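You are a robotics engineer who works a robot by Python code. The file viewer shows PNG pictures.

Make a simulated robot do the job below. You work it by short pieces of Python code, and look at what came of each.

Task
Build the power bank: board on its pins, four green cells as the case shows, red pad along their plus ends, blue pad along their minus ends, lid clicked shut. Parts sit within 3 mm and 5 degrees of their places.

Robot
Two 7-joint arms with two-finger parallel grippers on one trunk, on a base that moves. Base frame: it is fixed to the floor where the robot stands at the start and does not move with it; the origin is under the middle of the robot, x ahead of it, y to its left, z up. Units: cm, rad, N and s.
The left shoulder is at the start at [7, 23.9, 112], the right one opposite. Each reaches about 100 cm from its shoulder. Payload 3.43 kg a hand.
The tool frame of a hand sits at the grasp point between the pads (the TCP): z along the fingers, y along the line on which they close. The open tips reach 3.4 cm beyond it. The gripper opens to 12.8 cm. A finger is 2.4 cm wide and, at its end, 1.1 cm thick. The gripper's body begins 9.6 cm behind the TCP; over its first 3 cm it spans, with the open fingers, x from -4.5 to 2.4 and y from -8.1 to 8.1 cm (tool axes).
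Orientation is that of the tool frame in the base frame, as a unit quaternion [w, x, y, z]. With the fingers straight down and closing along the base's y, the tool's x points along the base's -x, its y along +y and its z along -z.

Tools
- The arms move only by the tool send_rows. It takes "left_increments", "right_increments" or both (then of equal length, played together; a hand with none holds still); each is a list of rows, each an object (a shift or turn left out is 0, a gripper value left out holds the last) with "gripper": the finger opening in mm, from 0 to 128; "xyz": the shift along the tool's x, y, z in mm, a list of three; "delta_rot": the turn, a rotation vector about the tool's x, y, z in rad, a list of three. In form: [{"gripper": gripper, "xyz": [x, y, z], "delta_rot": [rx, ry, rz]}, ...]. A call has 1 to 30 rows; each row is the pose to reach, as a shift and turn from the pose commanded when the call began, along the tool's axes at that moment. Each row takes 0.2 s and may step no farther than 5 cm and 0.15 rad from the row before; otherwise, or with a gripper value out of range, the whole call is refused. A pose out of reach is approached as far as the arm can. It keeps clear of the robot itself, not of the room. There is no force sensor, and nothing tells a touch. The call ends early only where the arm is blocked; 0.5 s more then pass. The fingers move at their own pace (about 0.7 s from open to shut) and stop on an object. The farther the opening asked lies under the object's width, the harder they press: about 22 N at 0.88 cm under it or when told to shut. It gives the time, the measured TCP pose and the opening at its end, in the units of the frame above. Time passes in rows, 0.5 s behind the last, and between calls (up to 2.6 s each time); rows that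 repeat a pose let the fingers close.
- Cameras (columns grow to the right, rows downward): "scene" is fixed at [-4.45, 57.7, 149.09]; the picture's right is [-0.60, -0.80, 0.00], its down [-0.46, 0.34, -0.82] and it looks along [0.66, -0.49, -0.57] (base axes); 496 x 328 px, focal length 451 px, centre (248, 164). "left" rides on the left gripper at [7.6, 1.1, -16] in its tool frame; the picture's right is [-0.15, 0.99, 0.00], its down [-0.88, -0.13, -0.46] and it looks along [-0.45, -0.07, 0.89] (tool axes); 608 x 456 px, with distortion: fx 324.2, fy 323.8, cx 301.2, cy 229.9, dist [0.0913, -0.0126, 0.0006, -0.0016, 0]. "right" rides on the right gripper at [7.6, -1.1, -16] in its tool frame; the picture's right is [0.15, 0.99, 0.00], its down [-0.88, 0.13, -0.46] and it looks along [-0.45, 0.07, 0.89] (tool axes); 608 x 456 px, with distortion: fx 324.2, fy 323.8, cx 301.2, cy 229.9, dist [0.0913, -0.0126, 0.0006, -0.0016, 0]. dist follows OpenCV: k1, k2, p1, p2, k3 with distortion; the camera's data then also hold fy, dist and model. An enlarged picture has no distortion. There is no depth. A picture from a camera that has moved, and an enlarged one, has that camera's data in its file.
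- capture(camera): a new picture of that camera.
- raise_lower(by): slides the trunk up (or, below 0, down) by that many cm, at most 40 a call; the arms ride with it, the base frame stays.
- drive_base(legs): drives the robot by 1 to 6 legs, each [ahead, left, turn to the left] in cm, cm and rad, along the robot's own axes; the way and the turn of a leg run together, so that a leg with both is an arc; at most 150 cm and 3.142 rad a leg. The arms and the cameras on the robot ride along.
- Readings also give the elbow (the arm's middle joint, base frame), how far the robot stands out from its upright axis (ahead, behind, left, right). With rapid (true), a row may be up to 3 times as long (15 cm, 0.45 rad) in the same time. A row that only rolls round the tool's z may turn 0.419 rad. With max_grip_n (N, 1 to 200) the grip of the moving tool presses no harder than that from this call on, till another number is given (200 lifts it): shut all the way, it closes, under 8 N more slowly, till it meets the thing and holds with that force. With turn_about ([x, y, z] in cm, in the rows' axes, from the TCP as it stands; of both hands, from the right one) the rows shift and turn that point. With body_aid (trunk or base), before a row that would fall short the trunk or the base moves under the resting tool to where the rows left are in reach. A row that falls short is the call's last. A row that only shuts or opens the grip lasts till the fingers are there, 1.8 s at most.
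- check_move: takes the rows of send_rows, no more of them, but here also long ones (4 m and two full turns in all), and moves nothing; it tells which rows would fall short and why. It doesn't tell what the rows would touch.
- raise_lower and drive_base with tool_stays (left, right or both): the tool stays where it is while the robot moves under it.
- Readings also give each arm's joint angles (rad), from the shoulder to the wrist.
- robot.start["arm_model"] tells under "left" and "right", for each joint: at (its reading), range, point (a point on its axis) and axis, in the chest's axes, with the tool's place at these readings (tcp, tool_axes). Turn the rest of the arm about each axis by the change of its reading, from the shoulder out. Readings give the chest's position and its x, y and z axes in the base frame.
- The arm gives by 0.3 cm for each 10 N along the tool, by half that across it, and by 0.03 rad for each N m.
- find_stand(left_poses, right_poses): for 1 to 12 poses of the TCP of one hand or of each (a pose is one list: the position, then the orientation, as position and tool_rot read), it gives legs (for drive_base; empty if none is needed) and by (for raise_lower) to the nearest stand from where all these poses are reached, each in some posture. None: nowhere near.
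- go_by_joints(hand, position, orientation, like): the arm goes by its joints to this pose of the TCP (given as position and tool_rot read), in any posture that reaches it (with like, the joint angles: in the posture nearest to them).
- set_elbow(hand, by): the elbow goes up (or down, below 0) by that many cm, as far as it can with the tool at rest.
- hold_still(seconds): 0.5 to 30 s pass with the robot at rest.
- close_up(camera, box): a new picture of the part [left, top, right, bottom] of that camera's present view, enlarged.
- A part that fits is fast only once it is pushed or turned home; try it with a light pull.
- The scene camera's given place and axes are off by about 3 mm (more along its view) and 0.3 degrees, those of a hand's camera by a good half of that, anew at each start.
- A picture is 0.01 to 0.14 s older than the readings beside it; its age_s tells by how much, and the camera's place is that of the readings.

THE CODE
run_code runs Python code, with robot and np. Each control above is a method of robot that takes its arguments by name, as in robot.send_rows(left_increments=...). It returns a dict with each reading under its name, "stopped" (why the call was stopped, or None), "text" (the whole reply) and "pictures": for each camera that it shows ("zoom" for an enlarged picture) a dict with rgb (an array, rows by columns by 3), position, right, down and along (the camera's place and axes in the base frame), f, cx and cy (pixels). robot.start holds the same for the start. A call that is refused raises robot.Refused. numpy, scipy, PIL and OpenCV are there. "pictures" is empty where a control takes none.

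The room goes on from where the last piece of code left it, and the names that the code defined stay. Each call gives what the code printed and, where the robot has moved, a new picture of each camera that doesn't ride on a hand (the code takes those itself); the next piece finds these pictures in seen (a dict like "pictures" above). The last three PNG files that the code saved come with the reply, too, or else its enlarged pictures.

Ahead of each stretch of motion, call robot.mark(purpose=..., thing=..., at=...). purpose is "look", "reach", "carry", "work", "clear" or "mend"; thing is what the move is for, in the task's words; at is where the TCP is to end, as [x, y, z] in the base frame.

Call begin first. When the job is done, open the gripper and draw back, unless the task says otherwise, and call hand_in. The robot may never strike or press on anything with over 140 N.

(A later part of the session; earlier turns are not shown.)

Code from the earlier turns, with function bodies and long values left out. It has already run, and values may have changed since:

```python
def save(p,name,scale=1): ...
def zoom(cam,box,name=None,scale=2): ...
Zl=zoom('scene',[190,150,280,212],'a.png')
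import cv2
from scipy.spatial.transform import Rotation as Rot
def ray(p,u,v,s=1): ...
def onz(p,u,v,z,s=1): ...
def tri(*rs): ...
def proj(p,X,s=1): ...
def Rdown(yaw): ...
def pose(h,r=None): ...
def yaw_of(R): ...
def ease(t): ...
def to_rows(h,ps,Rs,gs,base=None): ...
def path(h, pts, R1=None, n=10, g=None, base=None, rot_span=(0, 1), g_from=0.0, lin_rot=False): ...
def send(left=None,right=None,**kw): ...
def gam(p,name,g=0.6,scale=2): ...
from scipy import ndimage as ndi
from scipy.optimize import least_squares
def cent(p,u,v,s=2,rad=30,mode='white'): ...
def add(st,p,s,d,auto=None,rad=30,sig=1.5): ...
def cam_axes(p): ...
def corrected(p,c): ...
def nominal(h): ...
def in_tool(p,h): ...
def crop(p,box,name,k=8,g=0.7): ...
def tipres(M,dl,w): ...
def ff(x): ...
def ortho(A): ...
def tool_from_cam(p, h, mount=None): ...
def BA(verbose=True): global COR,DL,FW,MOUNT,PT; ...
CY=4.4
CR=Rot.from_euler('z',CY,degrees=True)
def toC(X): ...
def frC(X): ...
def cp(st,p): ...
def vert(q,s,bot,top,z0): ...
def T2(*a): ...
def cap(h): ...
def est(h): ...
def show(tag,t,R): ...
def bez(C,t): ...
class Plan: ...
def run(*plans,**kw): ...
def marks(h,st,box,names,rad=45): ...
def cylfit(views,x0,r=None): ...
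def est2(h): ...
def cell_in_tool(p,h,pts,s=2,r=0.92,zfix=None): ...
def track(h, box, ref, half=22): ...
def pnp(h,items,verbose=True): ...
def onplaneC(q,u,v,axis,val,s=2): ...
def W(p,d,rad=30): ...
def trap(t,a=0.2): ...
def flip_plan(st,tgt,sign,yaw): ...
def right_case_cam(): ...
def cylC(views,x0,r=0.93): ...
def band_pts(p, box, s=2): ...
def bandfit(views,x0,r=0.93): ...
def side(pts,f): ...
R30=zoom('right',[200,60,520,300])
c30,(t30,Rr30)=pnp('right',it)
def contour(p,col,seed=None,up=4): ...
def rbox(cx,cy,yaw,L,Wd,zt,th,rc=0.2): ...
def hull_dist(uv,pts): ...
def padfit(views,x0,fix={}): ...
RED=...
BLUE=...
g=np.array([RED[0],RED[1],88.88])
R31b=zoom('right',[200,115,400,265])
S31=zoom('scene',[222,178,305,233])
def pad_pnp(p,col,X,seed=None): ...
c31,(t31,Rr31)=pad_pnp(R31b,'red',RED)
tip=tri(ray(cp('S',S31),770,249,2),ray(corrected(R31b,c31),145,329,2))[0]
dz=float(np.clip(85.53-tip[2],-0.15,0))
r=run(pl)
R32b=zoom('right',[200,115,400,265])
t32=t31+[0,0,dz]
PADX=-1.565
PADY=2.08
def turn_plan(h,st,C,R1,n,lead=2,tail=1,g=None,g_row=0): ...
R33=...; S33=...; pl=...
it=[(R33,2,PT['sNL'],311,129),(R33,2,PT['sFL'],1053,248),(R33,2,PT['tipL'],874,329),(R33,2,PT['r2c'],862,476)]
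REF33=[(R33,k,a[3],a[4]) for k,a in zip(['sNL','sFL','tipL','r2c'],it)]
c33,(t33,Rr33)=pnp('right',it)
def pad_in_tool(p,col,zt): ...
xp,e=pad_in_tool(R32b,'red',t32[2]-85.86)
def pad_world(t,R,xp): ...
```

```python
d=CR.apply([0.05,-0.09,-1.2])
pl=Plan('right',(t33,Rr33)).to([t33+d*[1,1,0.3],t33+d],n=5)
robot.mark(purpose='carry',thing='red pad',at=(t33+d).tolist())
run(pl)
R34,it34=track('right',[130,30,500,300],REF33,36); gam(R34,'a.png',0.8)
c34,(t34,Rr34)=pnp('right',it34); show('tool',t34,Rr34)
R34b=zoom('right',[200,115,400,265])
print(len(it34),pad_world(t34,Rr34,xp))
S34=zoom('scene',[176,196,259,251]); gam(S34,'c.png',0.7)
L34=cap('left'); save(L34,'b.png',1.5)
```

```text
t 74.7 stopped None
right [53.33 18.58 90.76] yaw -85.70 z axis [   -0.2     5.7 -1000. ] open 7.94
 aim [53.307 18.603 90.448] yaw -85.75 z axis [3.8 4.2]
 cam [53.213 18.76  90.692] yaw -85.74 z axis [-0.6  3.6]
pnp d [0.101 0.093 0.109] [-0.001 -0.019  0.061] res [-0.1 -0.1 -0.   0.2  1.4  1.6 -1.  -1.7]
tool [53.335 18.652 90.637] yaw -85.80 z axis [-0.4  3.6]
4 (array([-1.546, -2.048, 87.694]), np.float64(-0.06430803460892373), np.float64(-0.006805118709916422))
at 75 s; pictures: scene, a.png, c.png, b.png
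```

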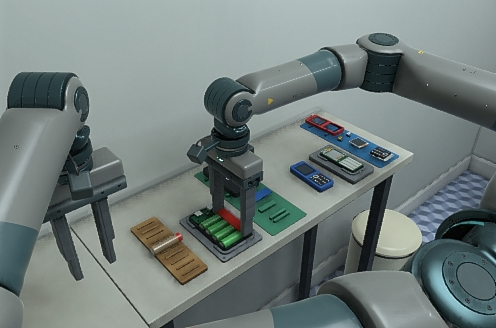

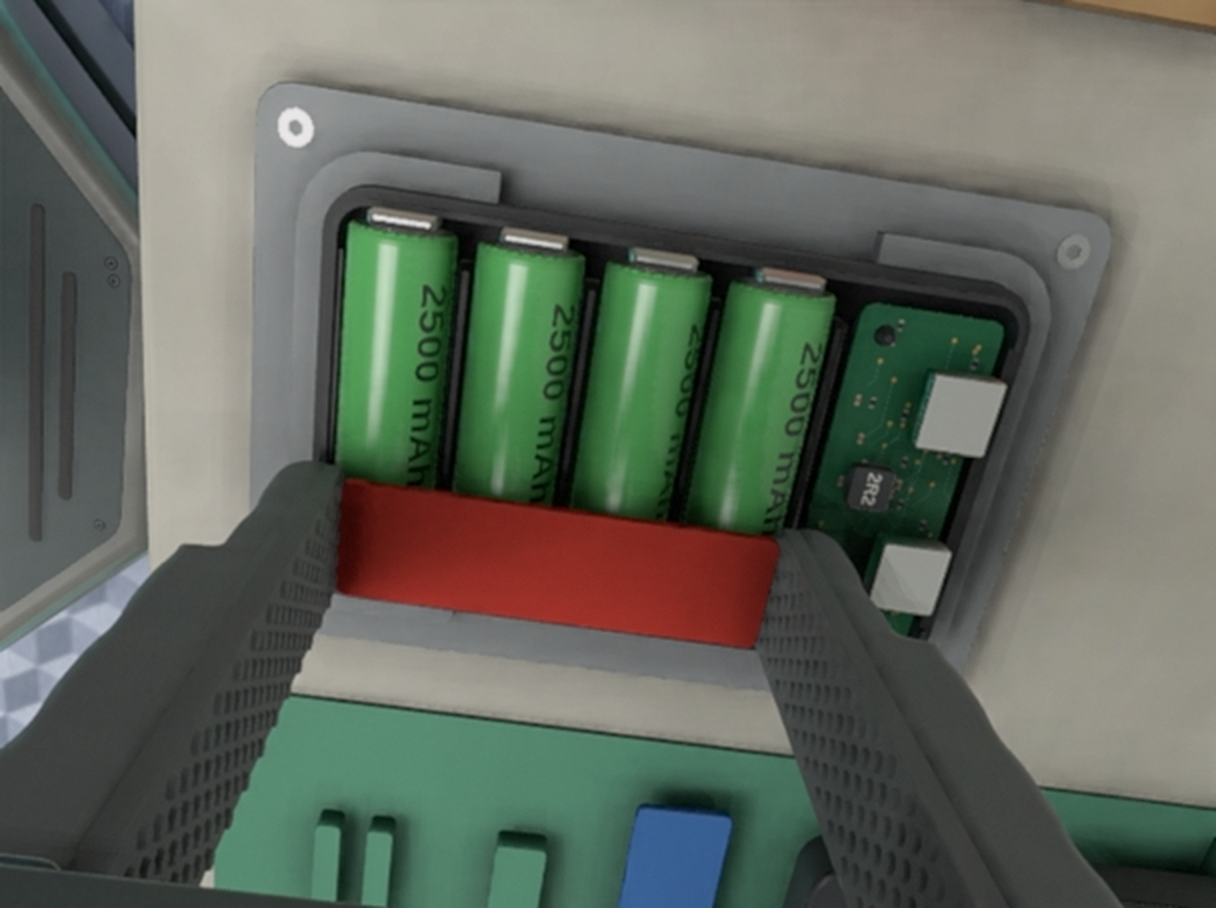

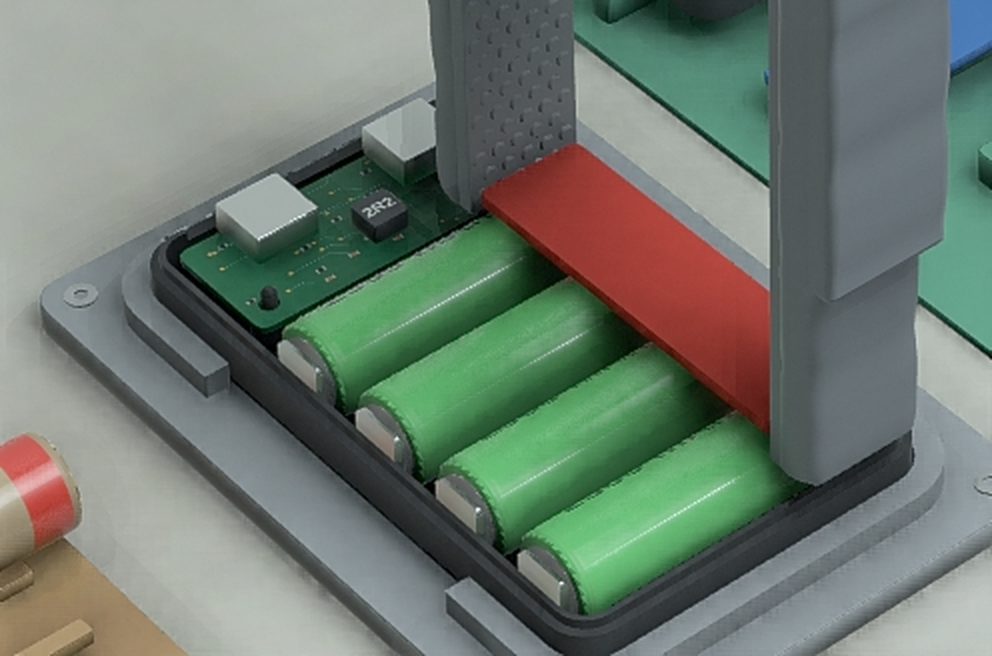

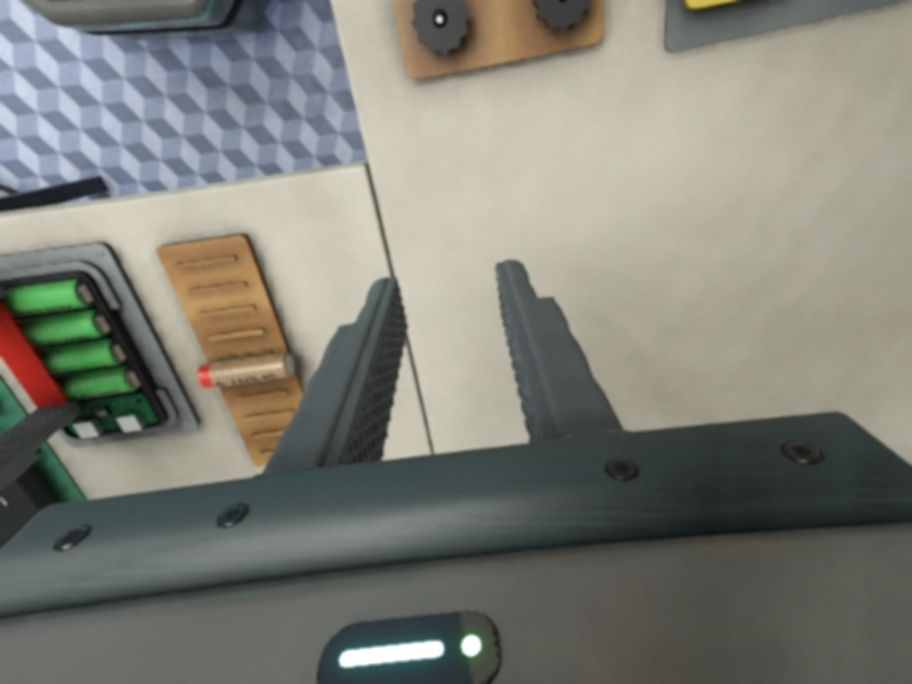

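```python
cmd=t33+d+[0,0,0.05]
p1=cmd+[0,0,0.1]
pl=Plan('right',(cmd,Rr33)).to(p1,n=1,g=90).grip(90,1)
robot.mark(purpose='clear',thing='red pad',at=p1.tolist())
g=np.array([BLUE[0],BLUE[1],88.92])
p2=turn_plan('right',(p1,Rr33),[p1+[0,0,5],g+[0,0,6],g+[0,0,4.5],g],Rdown(BLUE[2]+0.2),19,lead=2,tail=3,g=94,g_row=4)
pl.L+=p2.L; pl.p,pl.R=p2.p,p2.R; print(pl.steps())
for p,R,_ in pl.L: print(p,round(yaw_of(R)))
robot.mark(purpose='reach',thing='blue pad',at=g.tolist())
run(pl)
R35b=zoom('right',[200,115,400,265]); gam(R35b,'a.png',0.9)
S35=zoom('scene',[222,168,305,223]); gam(S35,'b.png',0.8)
S35c=zoom('scene',[176,196,259,251]); gam(S35c,'c.png',0.7)
c35,(t35,Rr35)=pad_pnp(R35b,'blue',BLUE); show('tool',t35,Rr35)
```

```text
(21, np.float64(1.2169124881596032), 0.14231088161156757)
[53.307 18.603 90.598] -86
[53.307 18.603 90.598] -86
[53.31  18.596 90.811] -86
[53.358 18.498 91.404] -86
[53.545 18.112 92.241] -84
[53.89  17.403 92.995] -80
[54.332 16.495 93.549] -73
[54.832 15.467 93.926] -65
[55.356 14.39  94.141] -56
[55.875 13.323 94.211] -48
[56.365 12.314 94.148] -40
[56.809 11.402 93.961] -32
[57.192 10.615 93.659] -24
[57.505  9.971 93.247] -16
[57.746  9.476 92.727] -7
[57.915  9.128 92.1  ] 0
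[58.02   8.912 91.363] 4
[58.072  8.806 90.512] 6
[58.087  8.775 89.669] 6
[58.088  8.772 89.113] 6
[58.088  8.772 88.92 ] 6
t 79.5 stopped None
right [58.12  8.84 89.14] yaw 5.27 z axis [    0.3    -6.  -1000. ] open 9.44
 aim [58.088  8.772 88.92 ] yaw 5.57 z axis [ 0. -0.]
 cam [58.213  8.878 88.856] yaw 5.29 z axis [ 2.3 -6.7]
tool [58.196  8.725 88.871] yaw 5.28 z axis [ 2.  -6.9]
at 80 s; pictures: scene, a.png, b.png, c.png
```

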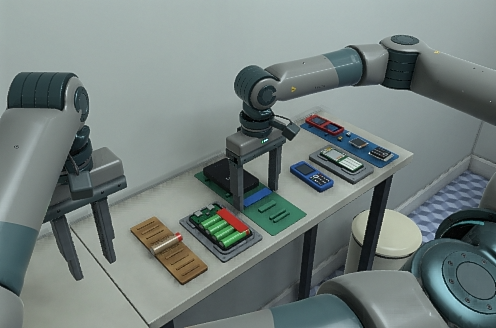

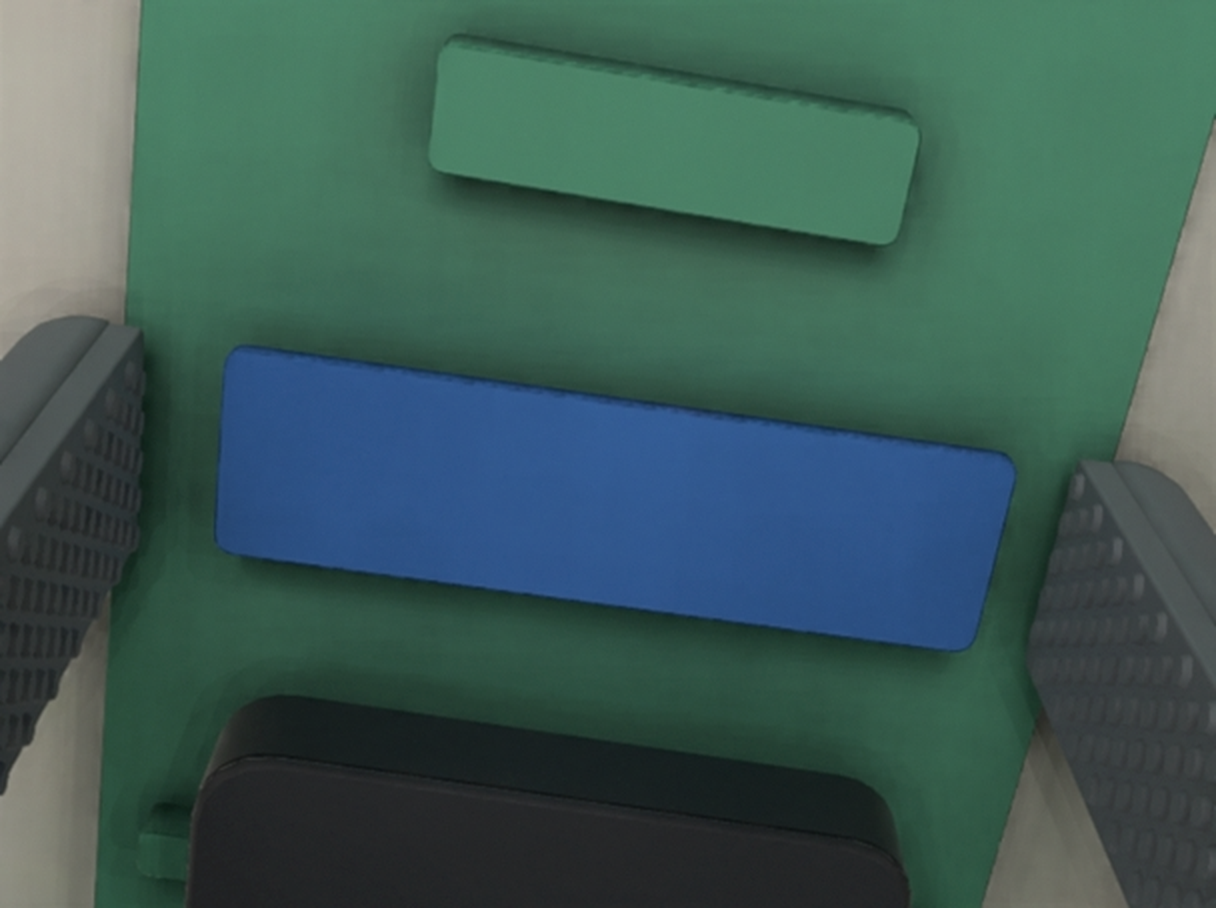

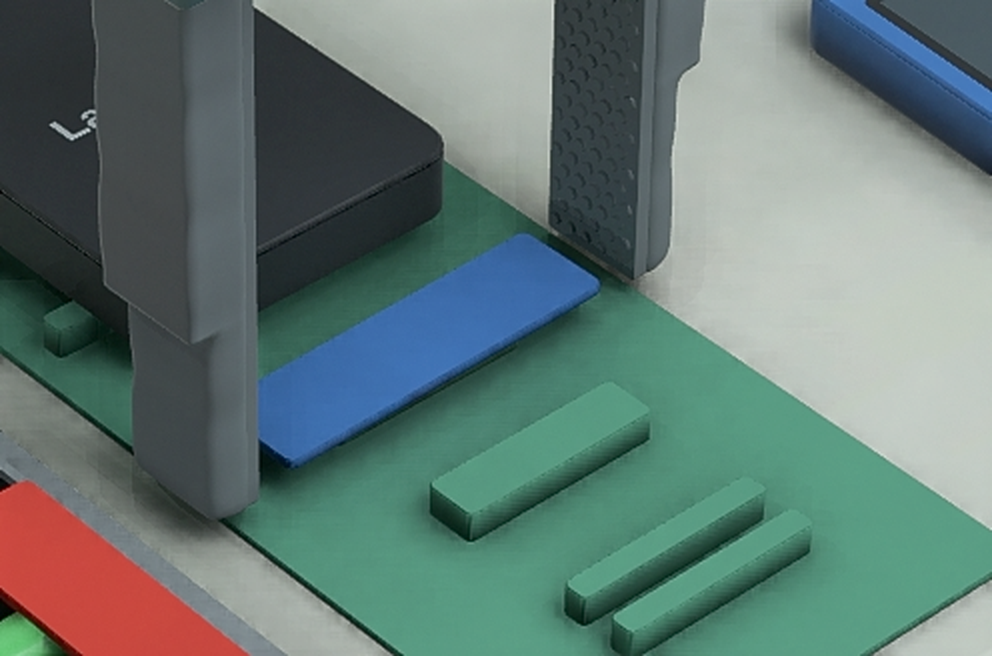

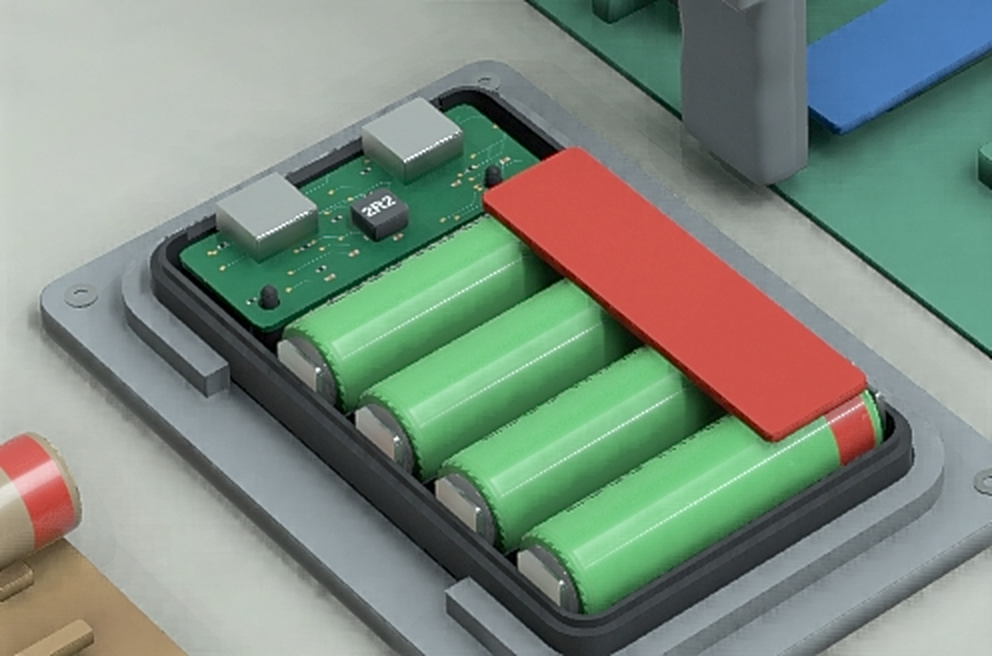

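```python
def padC(X): return toC([X[0],X[1],X[5]]),X[2]-CY+90
R35c=zoom('right',[380,40,608,280])
x0=frC([PADX,-PADY,87.6])
Xr,e=padfit([(cp('S',S35c),contour(S35c,'red',(680,290)))],[x0[0],x0[1],CY-90,8.06,2.225,87.6,0.18],{3:8.06,4:2.225,5:87.6,6:0.18}); print('red',padC(Xr),e)
tip=tri(ray(cp('S',S35),635,280,2),ray(corrected(R35b,c35),143,329,2))[0]; print(tip)
pl=Plan('right',(t35,Rr35)).grip(75,1)
robot.mark(purpose='reach',thing='blue pad',at=t35.tolist())
r=run(pl)
R36b=zoom('right',[200,115,400,265]); gam(R36b,'a.png',0.9)
xb,e=pad_in_tool(R36b,'blue',t35[2]-85.86); print(xb,e)
if 7.7<r['right_opening']<8.2:
    tgt=frC([PADX+0.03,PADY-0.08-xb[0],91.7])
    pl=turn_plan('right',(t35,Rr35),[t35+[0,0,6.5],tgt+[0,0,4],tgt],Rdown(CY-90),18); print(pl.steps())
    robot.mark(purpose='carry',thing='blue pad',at=tgt.tolist())
    run(pl)
    R37=zoom('right',[130,60,500,330]); gam(R37,'b.png',0.8)
    S37=zoom('scene',[176,196,259,251]); gam(S37,'c.png',0.7)
```

```text
red (array([-1.542, -2.017, 87.6  ]), np.float64(-0.44500092879370357)) 0.673842546793125
[57.502  3.762 85.418]
t 80.5 stopped None
right [58.04  8.84 88.94] yaw 5.39 z axis [    4.3    -5.8 -1000. ] open 7.91
 aim [58.196  8.725 88.871] yaw 5.28 z axis [ 2.  -6.9]
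 cam [58.135  8.694 88.804] yaw 5.32 z axis [ 5.6 -4.7]
[ 0.128 -0.014 -0.598  2.824] 0.45512591025567417
(18, np.float64(1.4558457700029537), 0.13217680017785363)
t 84.4 stopped None
right [52.91 22.73 91.81] yaw -85.06 z axis [    4.3    -1.2 -1000. ] open 7.91
 aim [53.037 22.553 91.7  ] yaw -85.60 z axis [-0.  0.]
 cam [53.069 22.644 91.664] yaw -85.24 z axis [ 7.  -0.2]
at 84 s; pictures: scene, a.png, b.png, c.png
```

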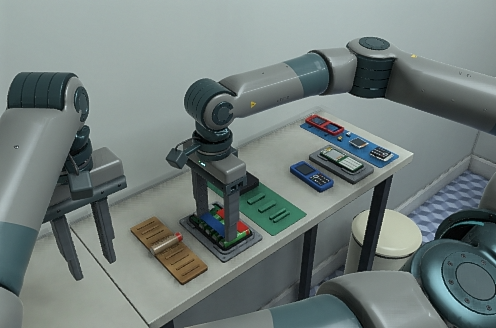

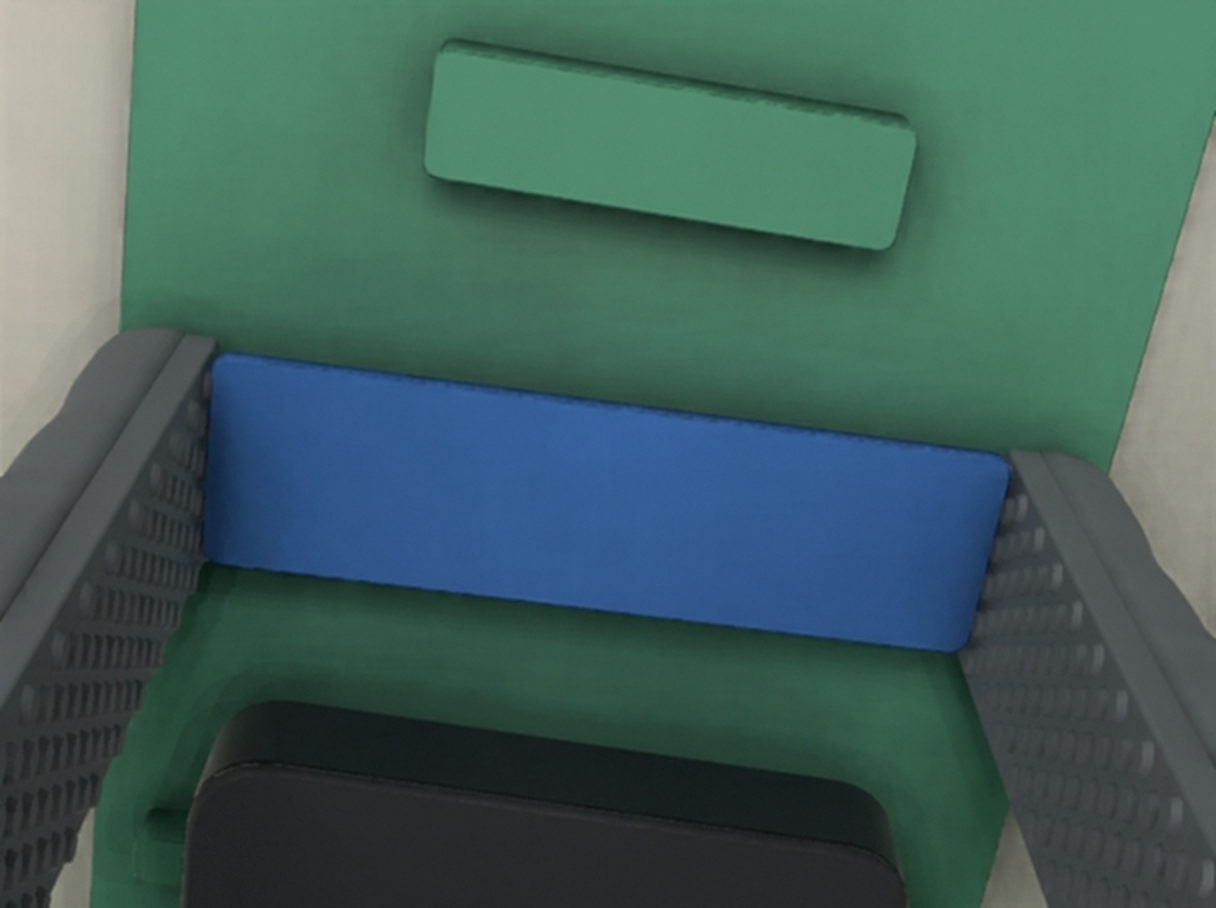

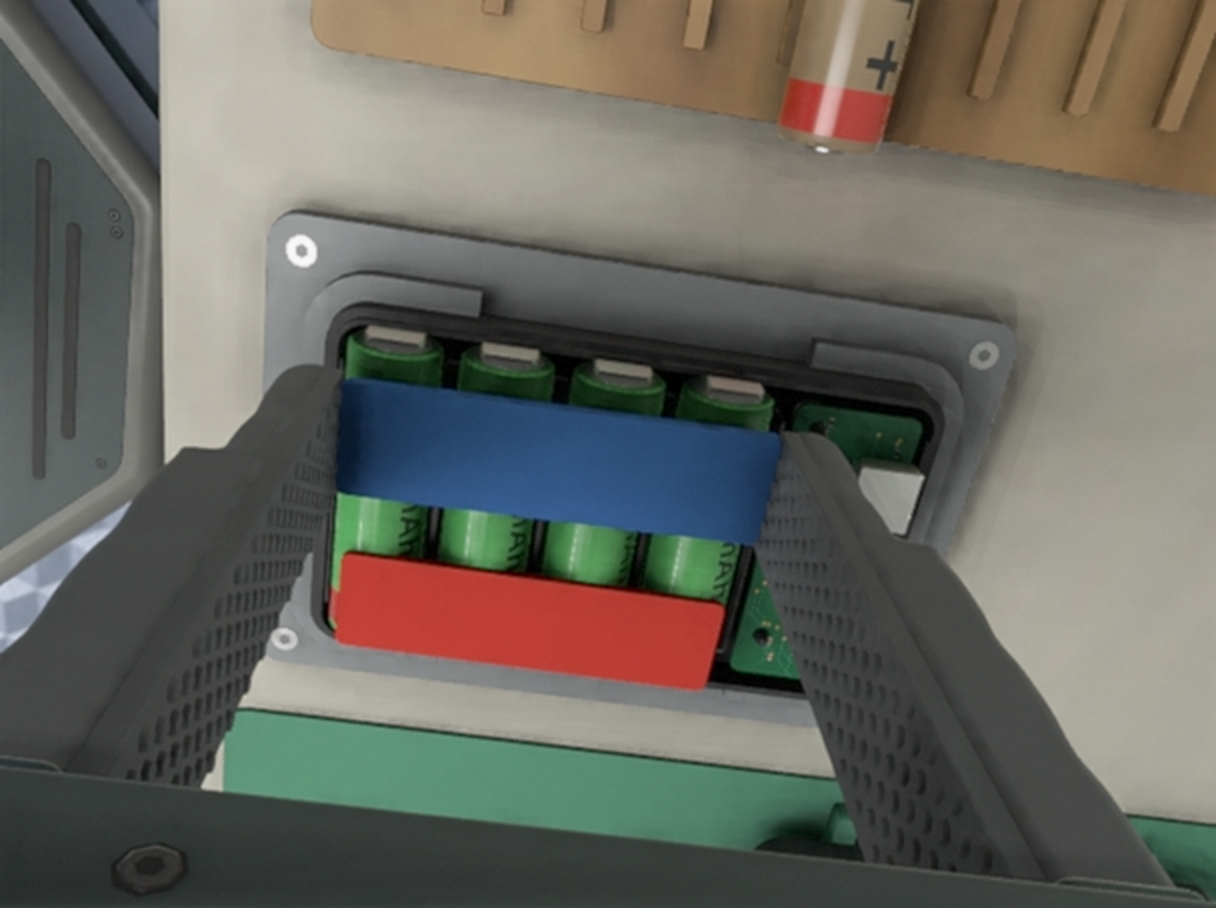

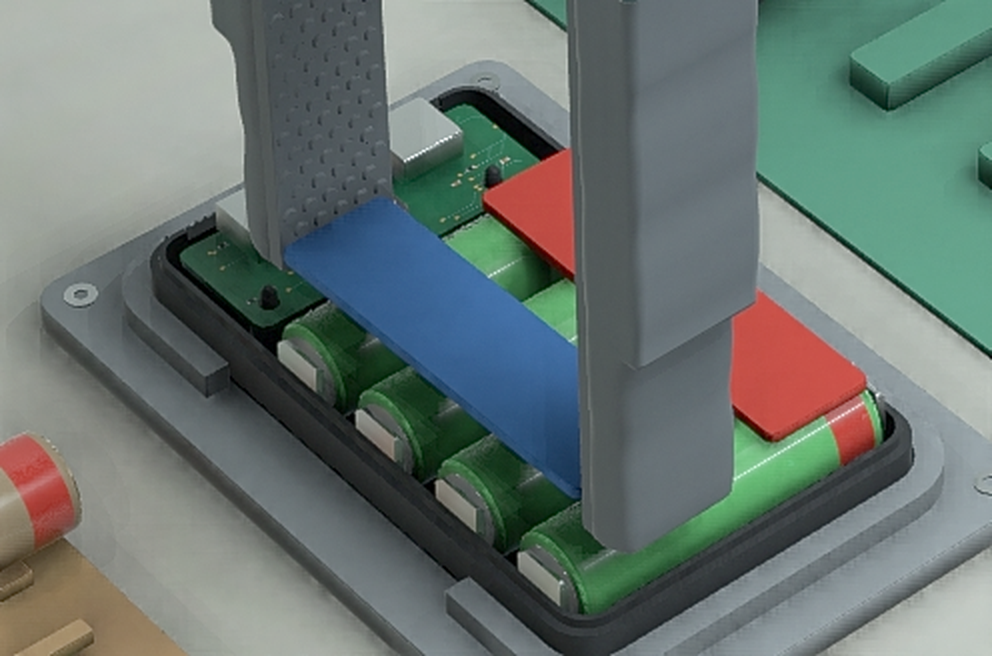

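```python
it=[(R37,2,PT['sNL'],301,250),(R37,2,PT['sFL'],984,355),(R37,2,PT['sNR'],284,639),(R37,2,PT['tipR'],761,637)]
REF37=[(R37,k,a[3],a[4]) for k,a in zip(['sNL','sFL','sNR','tipR'],it)]
c37,(t37,Rr37)=pnp('right',it); show('tool',t37,Rr37)
print(pad_world(t37,Rr37,xb))
print('by scene',toC(tri(ray(cp('S',S37),283,252,2),ray(corrected(R37,c37),783,434,2))[0]))
Xr,e=padfit([(cp('S',S35c),contour(S35c,'red',(680,290))),(corrected(R37,c37),contour(R37,'red',(530,620)))],[x0[0],x0[1],CY-90,8.06,2.225,87.6,0.18],{3:8.06,4:2.225,6:0.18}); print('red',padC(Xr),e)
```

```text
pnp d [-0.075 -0.037  0.025] [0.018 0.014 0.053] res [-0.4 -0.1 -0.5 -0.2  0.5 -1.4  0.4  3.2]
tool [52.994 22.654 91.622] yaw -85.28 z axis [7.6 0.2]
(array([-1.563,  2.103, 88.798]), np.float64(0.9143216711087034), np.float64(0.43217663927150335))
by scene [ 2.403  3.271 88.733]
red (array([-1.503, -2.069, 87.552]), np.float64(-0.40826174640596946)) 0.9230712053690695
at 84 s; pictures: none, as the robot has not moved
```

```python
d=CR.apply([0.0,-0.02,-1.15])
Rn=Rot.from_euler('z',-0.7,degrees=True)*Rr37
pl=Plan('right',(t37,Rr37)).to([t37+d*[1,1,0.3],t37+d],Rn,n=5,span=(0,0.6))
robot.mark(purpose='carry',thing='blue pad',at=(t37+d).tolist())
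run(pl)
R38,it38=track('right',[130,60,500,330],REF37,36)
c38,(t38,Rr38)=pnp('right',it38); show('tool',t38,Rr38)
pw=pad_world(t38,Rr38,xb); print(len(it38),pw)
if abs(pw[0][1]-PADY)<0.12 and abs(pw[0][0]-PADX)<0.12 and pw[0][2]<87.9:
    pl=Plan('right',(t37+d,Rn)).grip(88,1)
    robot.mark(purpose='clear',thing='blue pad',at=t38.tolist())
    run(pl)
R39=zoom('right',[130,60,500,330]); gam(R39,'a.png',0.8)
S39=zoom('scene',[176,196,259,251]); gam(S39,'b.png',0.7)
S39l=zoom('scene',[190,150,273,205]); gam(S39l,'c.png',0.55)
```

```text
t 85.7 stopped None
right [52.85 22.71 90.78] yaw -86.27 z axis [    5.7    -2.6 -1000. ] open 7.91
 aim [52.996 22.634 90.472] yaw -85.98 z axis [7.6 0.2]
 cam [53.038 22.545 90.759] yaw -86.22 z axis [ 4.9 -1.5]
pnp d [-0.054 -0.163  0.128] [ 0.021  0.03  -0.02 ] res [-0.9 -1.  -1.3 -0.1  5.6 -0.4  0.6  2.5]
tool [52.984 22.626 90.568] yaw -86.18 z axis [ 5.1 -1.1]
4 (array([-1.581,  2.072, 87.744]), np.float64(0.013560421555192992), np.float64(0.28432047414375017))
t 86.5 stopped None
right [52.97 22.62 90.53] yaw -86.19 z axis [    1.6    -4.2 -1000. ] open 8.82
 aim [52.996 22.634 90.472] yaw -85.98 z axis [7.6 0.2]
 cam [52.898 22.683 90.485] yaw -86.18 z axis [ 1.5 -2.9]
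at 87 s; pictures: scene, a.png, b.png, c.png
```

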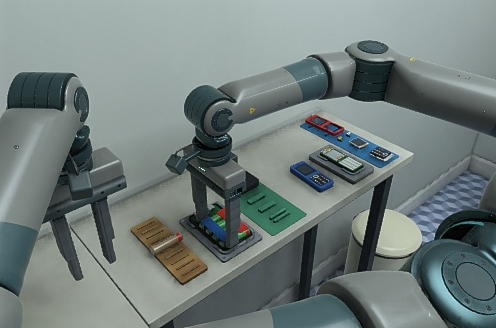

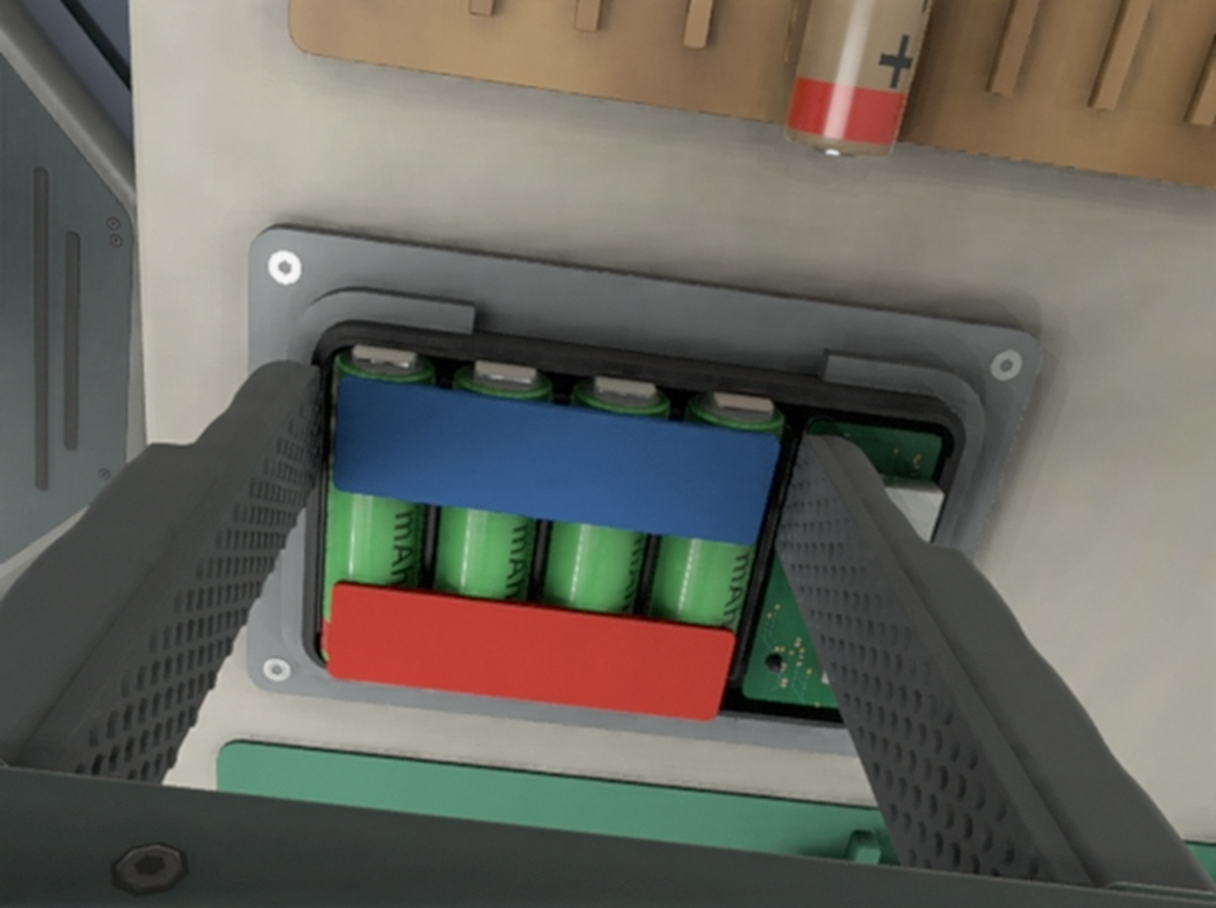

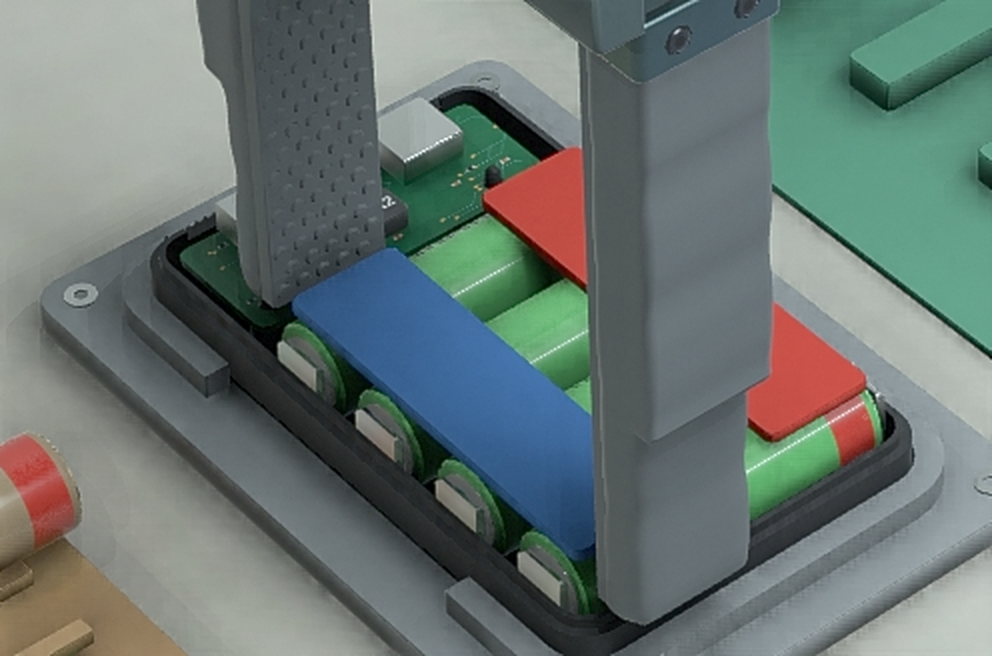

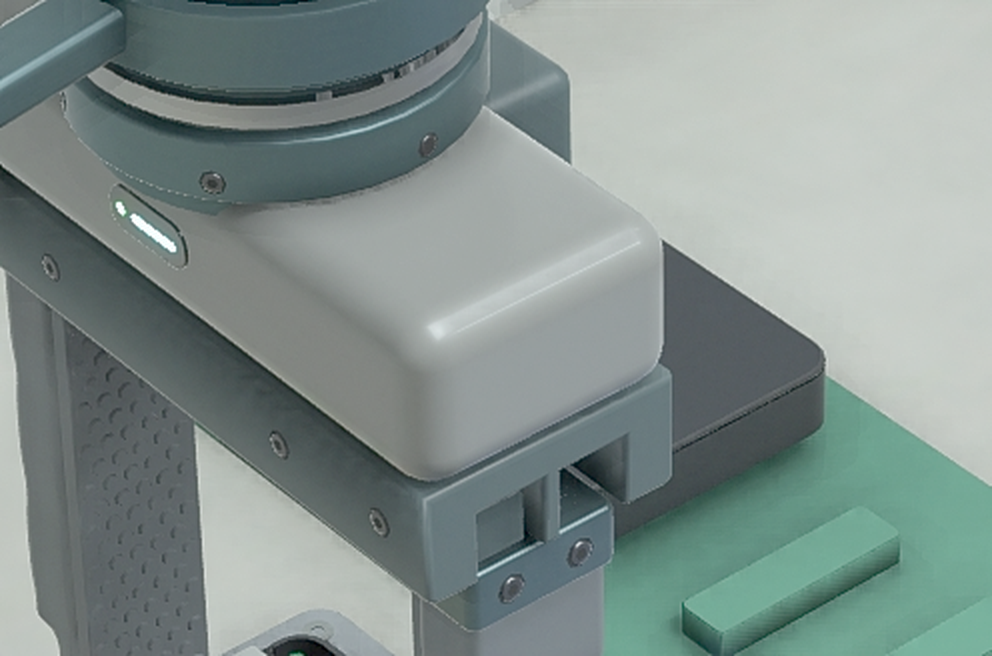

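```python
def lidbox(cx,cy,yaw,Lx,Wy,zt,th,rc): return rbox(cx,cy,yaw,Wy,Lx,zt,th,rc)
def lidfit(views,x0,fix={}):
    free=[i for i in range(8) if i not in fix]
    def full(y):
        x=np.zeros(8); x[free]=y
        for i in fix: x[i]=fix[i]
        return x
    def f(y): return np.concatenate([hull_dist(proj(q,lidbox(*full(y)),2),np.array(pts,float)) for q,pts in views])
    s=least_squares(f,np.array(x0,float)[free],loss='cauchy',f_scale=1.5); return full(s.x),np.median(np.abs(s.fun))
def dark_contour(p,seed,up=4,th=75):
    im=cv2.resize(cv2.GaussianBlur(p['rgb'].astype(np.float32),(0,0),0.6),None,fx=up,fy=up,interpolation=cv2.INTER_CUBIC)
    m=(im[...,1]-im[...,2]<5)&(im.max(2)<th)&(im[...,2]-im[...,0]<25)
    m=ndi.binary_opening(m,iterations=4); lab,n=ndi.label(m); k=lab[int(seed[1]*up/2),int(seed[0]*up/2)]
    c=max(cv2.findContours((lab==k).astype(np.uint8),cv2.RETR_EXTERNAL,cv2.CHAIN_APPROX_NONE)[0],key=len)[:,0]
    c=(c[::25]+0.5)*2/up; H,W_=p['rgb'].shape[:2]
    return c[(c[:,0]>6)&(c[:,1]>6)&(c[:,0]<2*W_-6)&(c[:,1]<2*H-6)]
v=[(cp('S',Zl),dark_contour(Zl,(400,200))),(corrected(R30,c30),dark_contour(R30,(300,820))),(corrected(R35b,c35),dark_contour(R35b,(500,850)))]
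LID,e=lidfit(v,[67,9.6,4,12.8,7.8,87.4,1.7,0.9]); print(LID,e)
for nm,(q,pts) in zip('abc',v):
    im=cv2.cvtColor(cv2.resize(np.clip((q['rgb']/255.)**0.55*255,0,255).astype(np.uint8),None,fx=2,fy=2,interpolation=cv2.INTER_CUBIC),cv2.COLOR_RGB2BGR)
    uv=proj(q,lidbox(*LID),2)
    for a in (uv[:24],uv[24:]): cv2.polylines(im,[a.astype(np.int32)],True,(0,0,255),1)
    for u,w in pts: cv2.circle(im,(int(u),int(w)),1,(0,255,255),-1)
    cv2.imwrite(nm+'.png',im)
```

```text
[67.23   9.463  4.321 12.562  7.619 87.034  1.509  0.81 ] 0.5121453170201278
at 87 s; pictures: a.png, b.png, c.png
```

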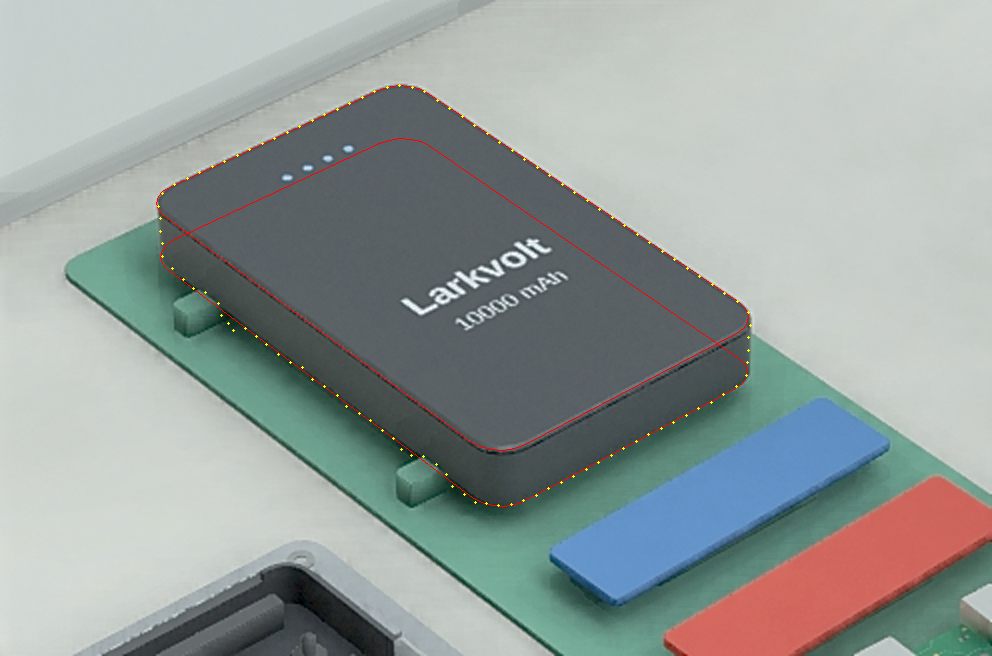

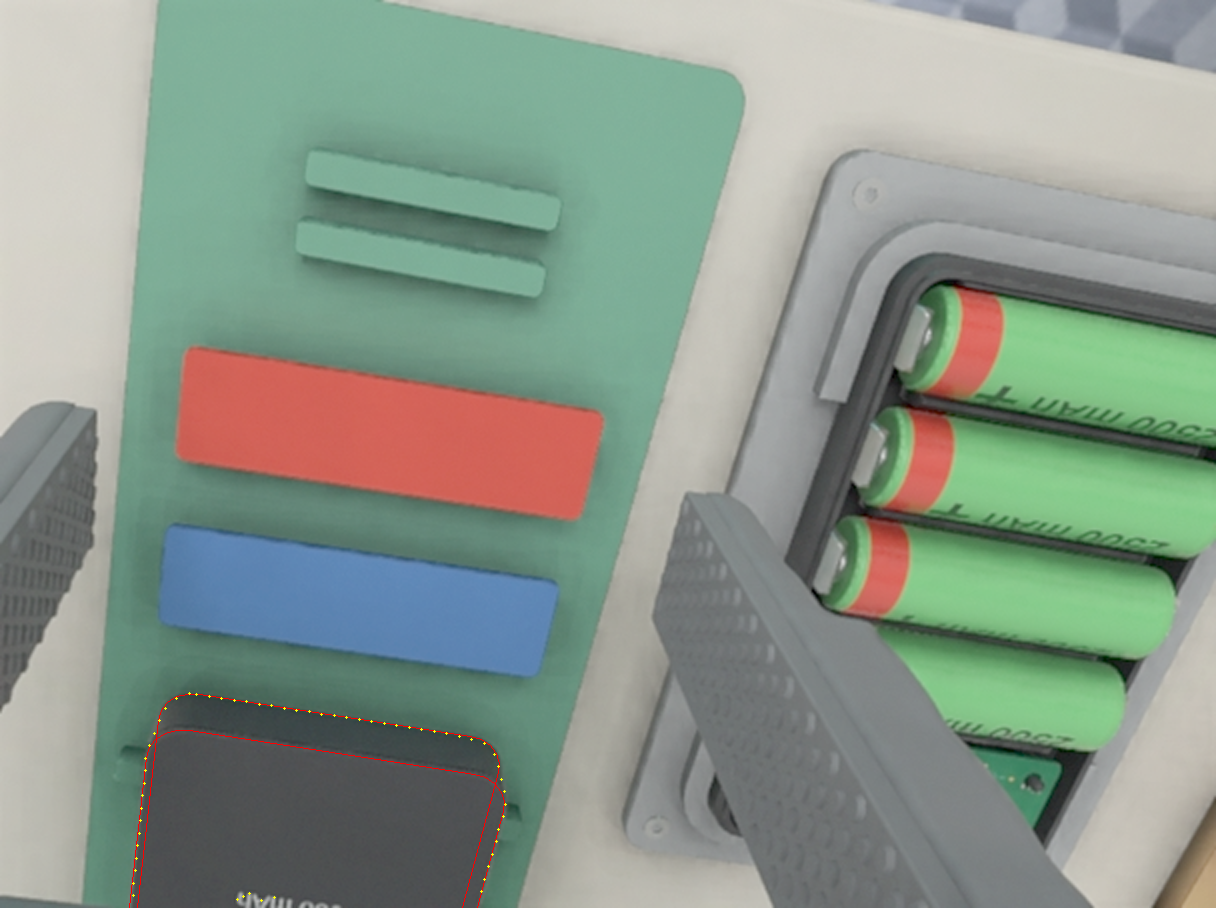

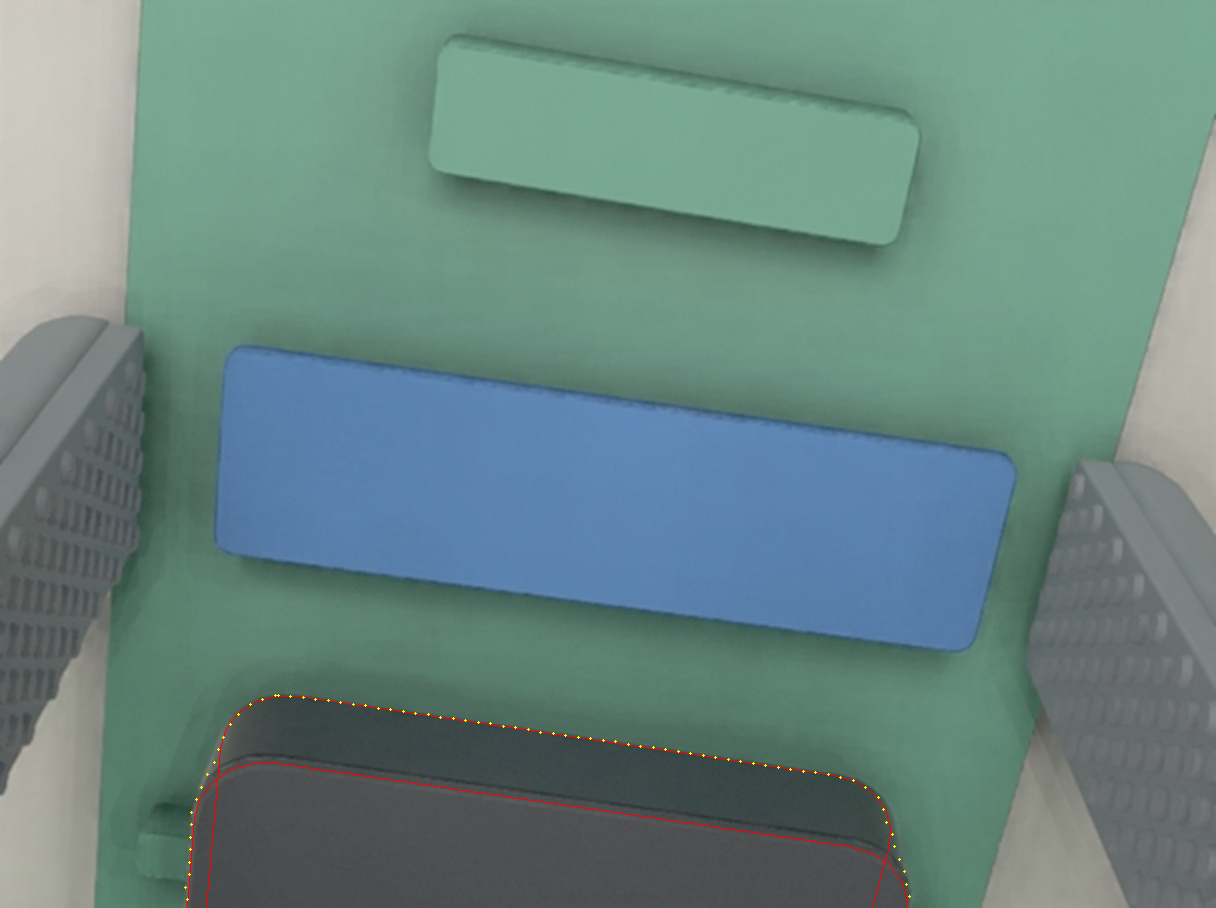

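```python
p1=t37+d+[0,0,0.05]
g=np.array([LID[0]-0.05,LID[1]+0.03,89.3])
pl=turn_plan('right',(p1,Rn),[p1+[0,0,6],g+[-2,2,7],g+[0,0,6],g],Rdown(LID[2]+0.25),21,lead=2,tail=4,g=93,g_row=4); print(pl.steps())
print([(tuple(np.round(p,1)),round(yaw_of(R))) for p,R,_ in pl.L][-8:])
print(robot.check_move(right_increments=pl.rows())['text'])
robot.mark(purpose='reach',thing='lid',at=g.tolist())
run(pl)
R40=zoom('right',[150,30,480,300]); gam(R40,'a.png',0.6)
S40=zoom('scene',[190,150,273,205]); gam(S40,'b.png',0.55)
S40c=zoom('scene',[176,196,259,251]); gam(S40c,'c.png',0.55)
```

```text
(21, np.float64(1.803175794626881), 0.13170733424133257)
[((np.float64(65.4), np.float64(11.2), np.float64(94.2)), -7), ((np.float64(66.1), np.float64(10.6), np.float64(93.6)), 0), ((np.float64(66.5), np.float64(10.1), np.float64(92.9)), 3), ((np.float64(66.9), np.float64(9.8), np.float64(92.0)), 5), ((np.float64(67.1), np.float64(9.6), np.float64(91.0)), 5), ((np.float64(67.2), np.float64(9.5), np.float64(90.1)), 5), ((np.float64(67.2), np.float64(9.5), np.float64(89.5)), 5), ((np.float64(67.2), np.float64(9.5), np.float64(89.3)), 5)]
every row is in reach
t 91.2 stopped None
right [67.18  9.57 89.35] yaw 4.36 z axis [   -5.8    -4.2 -1000. ] open 9.3
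 aim [67.18   9.493 89.3  ] yaw 4.57 z axis [-0. -0.]
 cam [67.225  9.388 89.286] yaw 4.31 z axis [-3.2 -6.3]
at 91 s; pictures: scene, a.png, b.png, c.png
```

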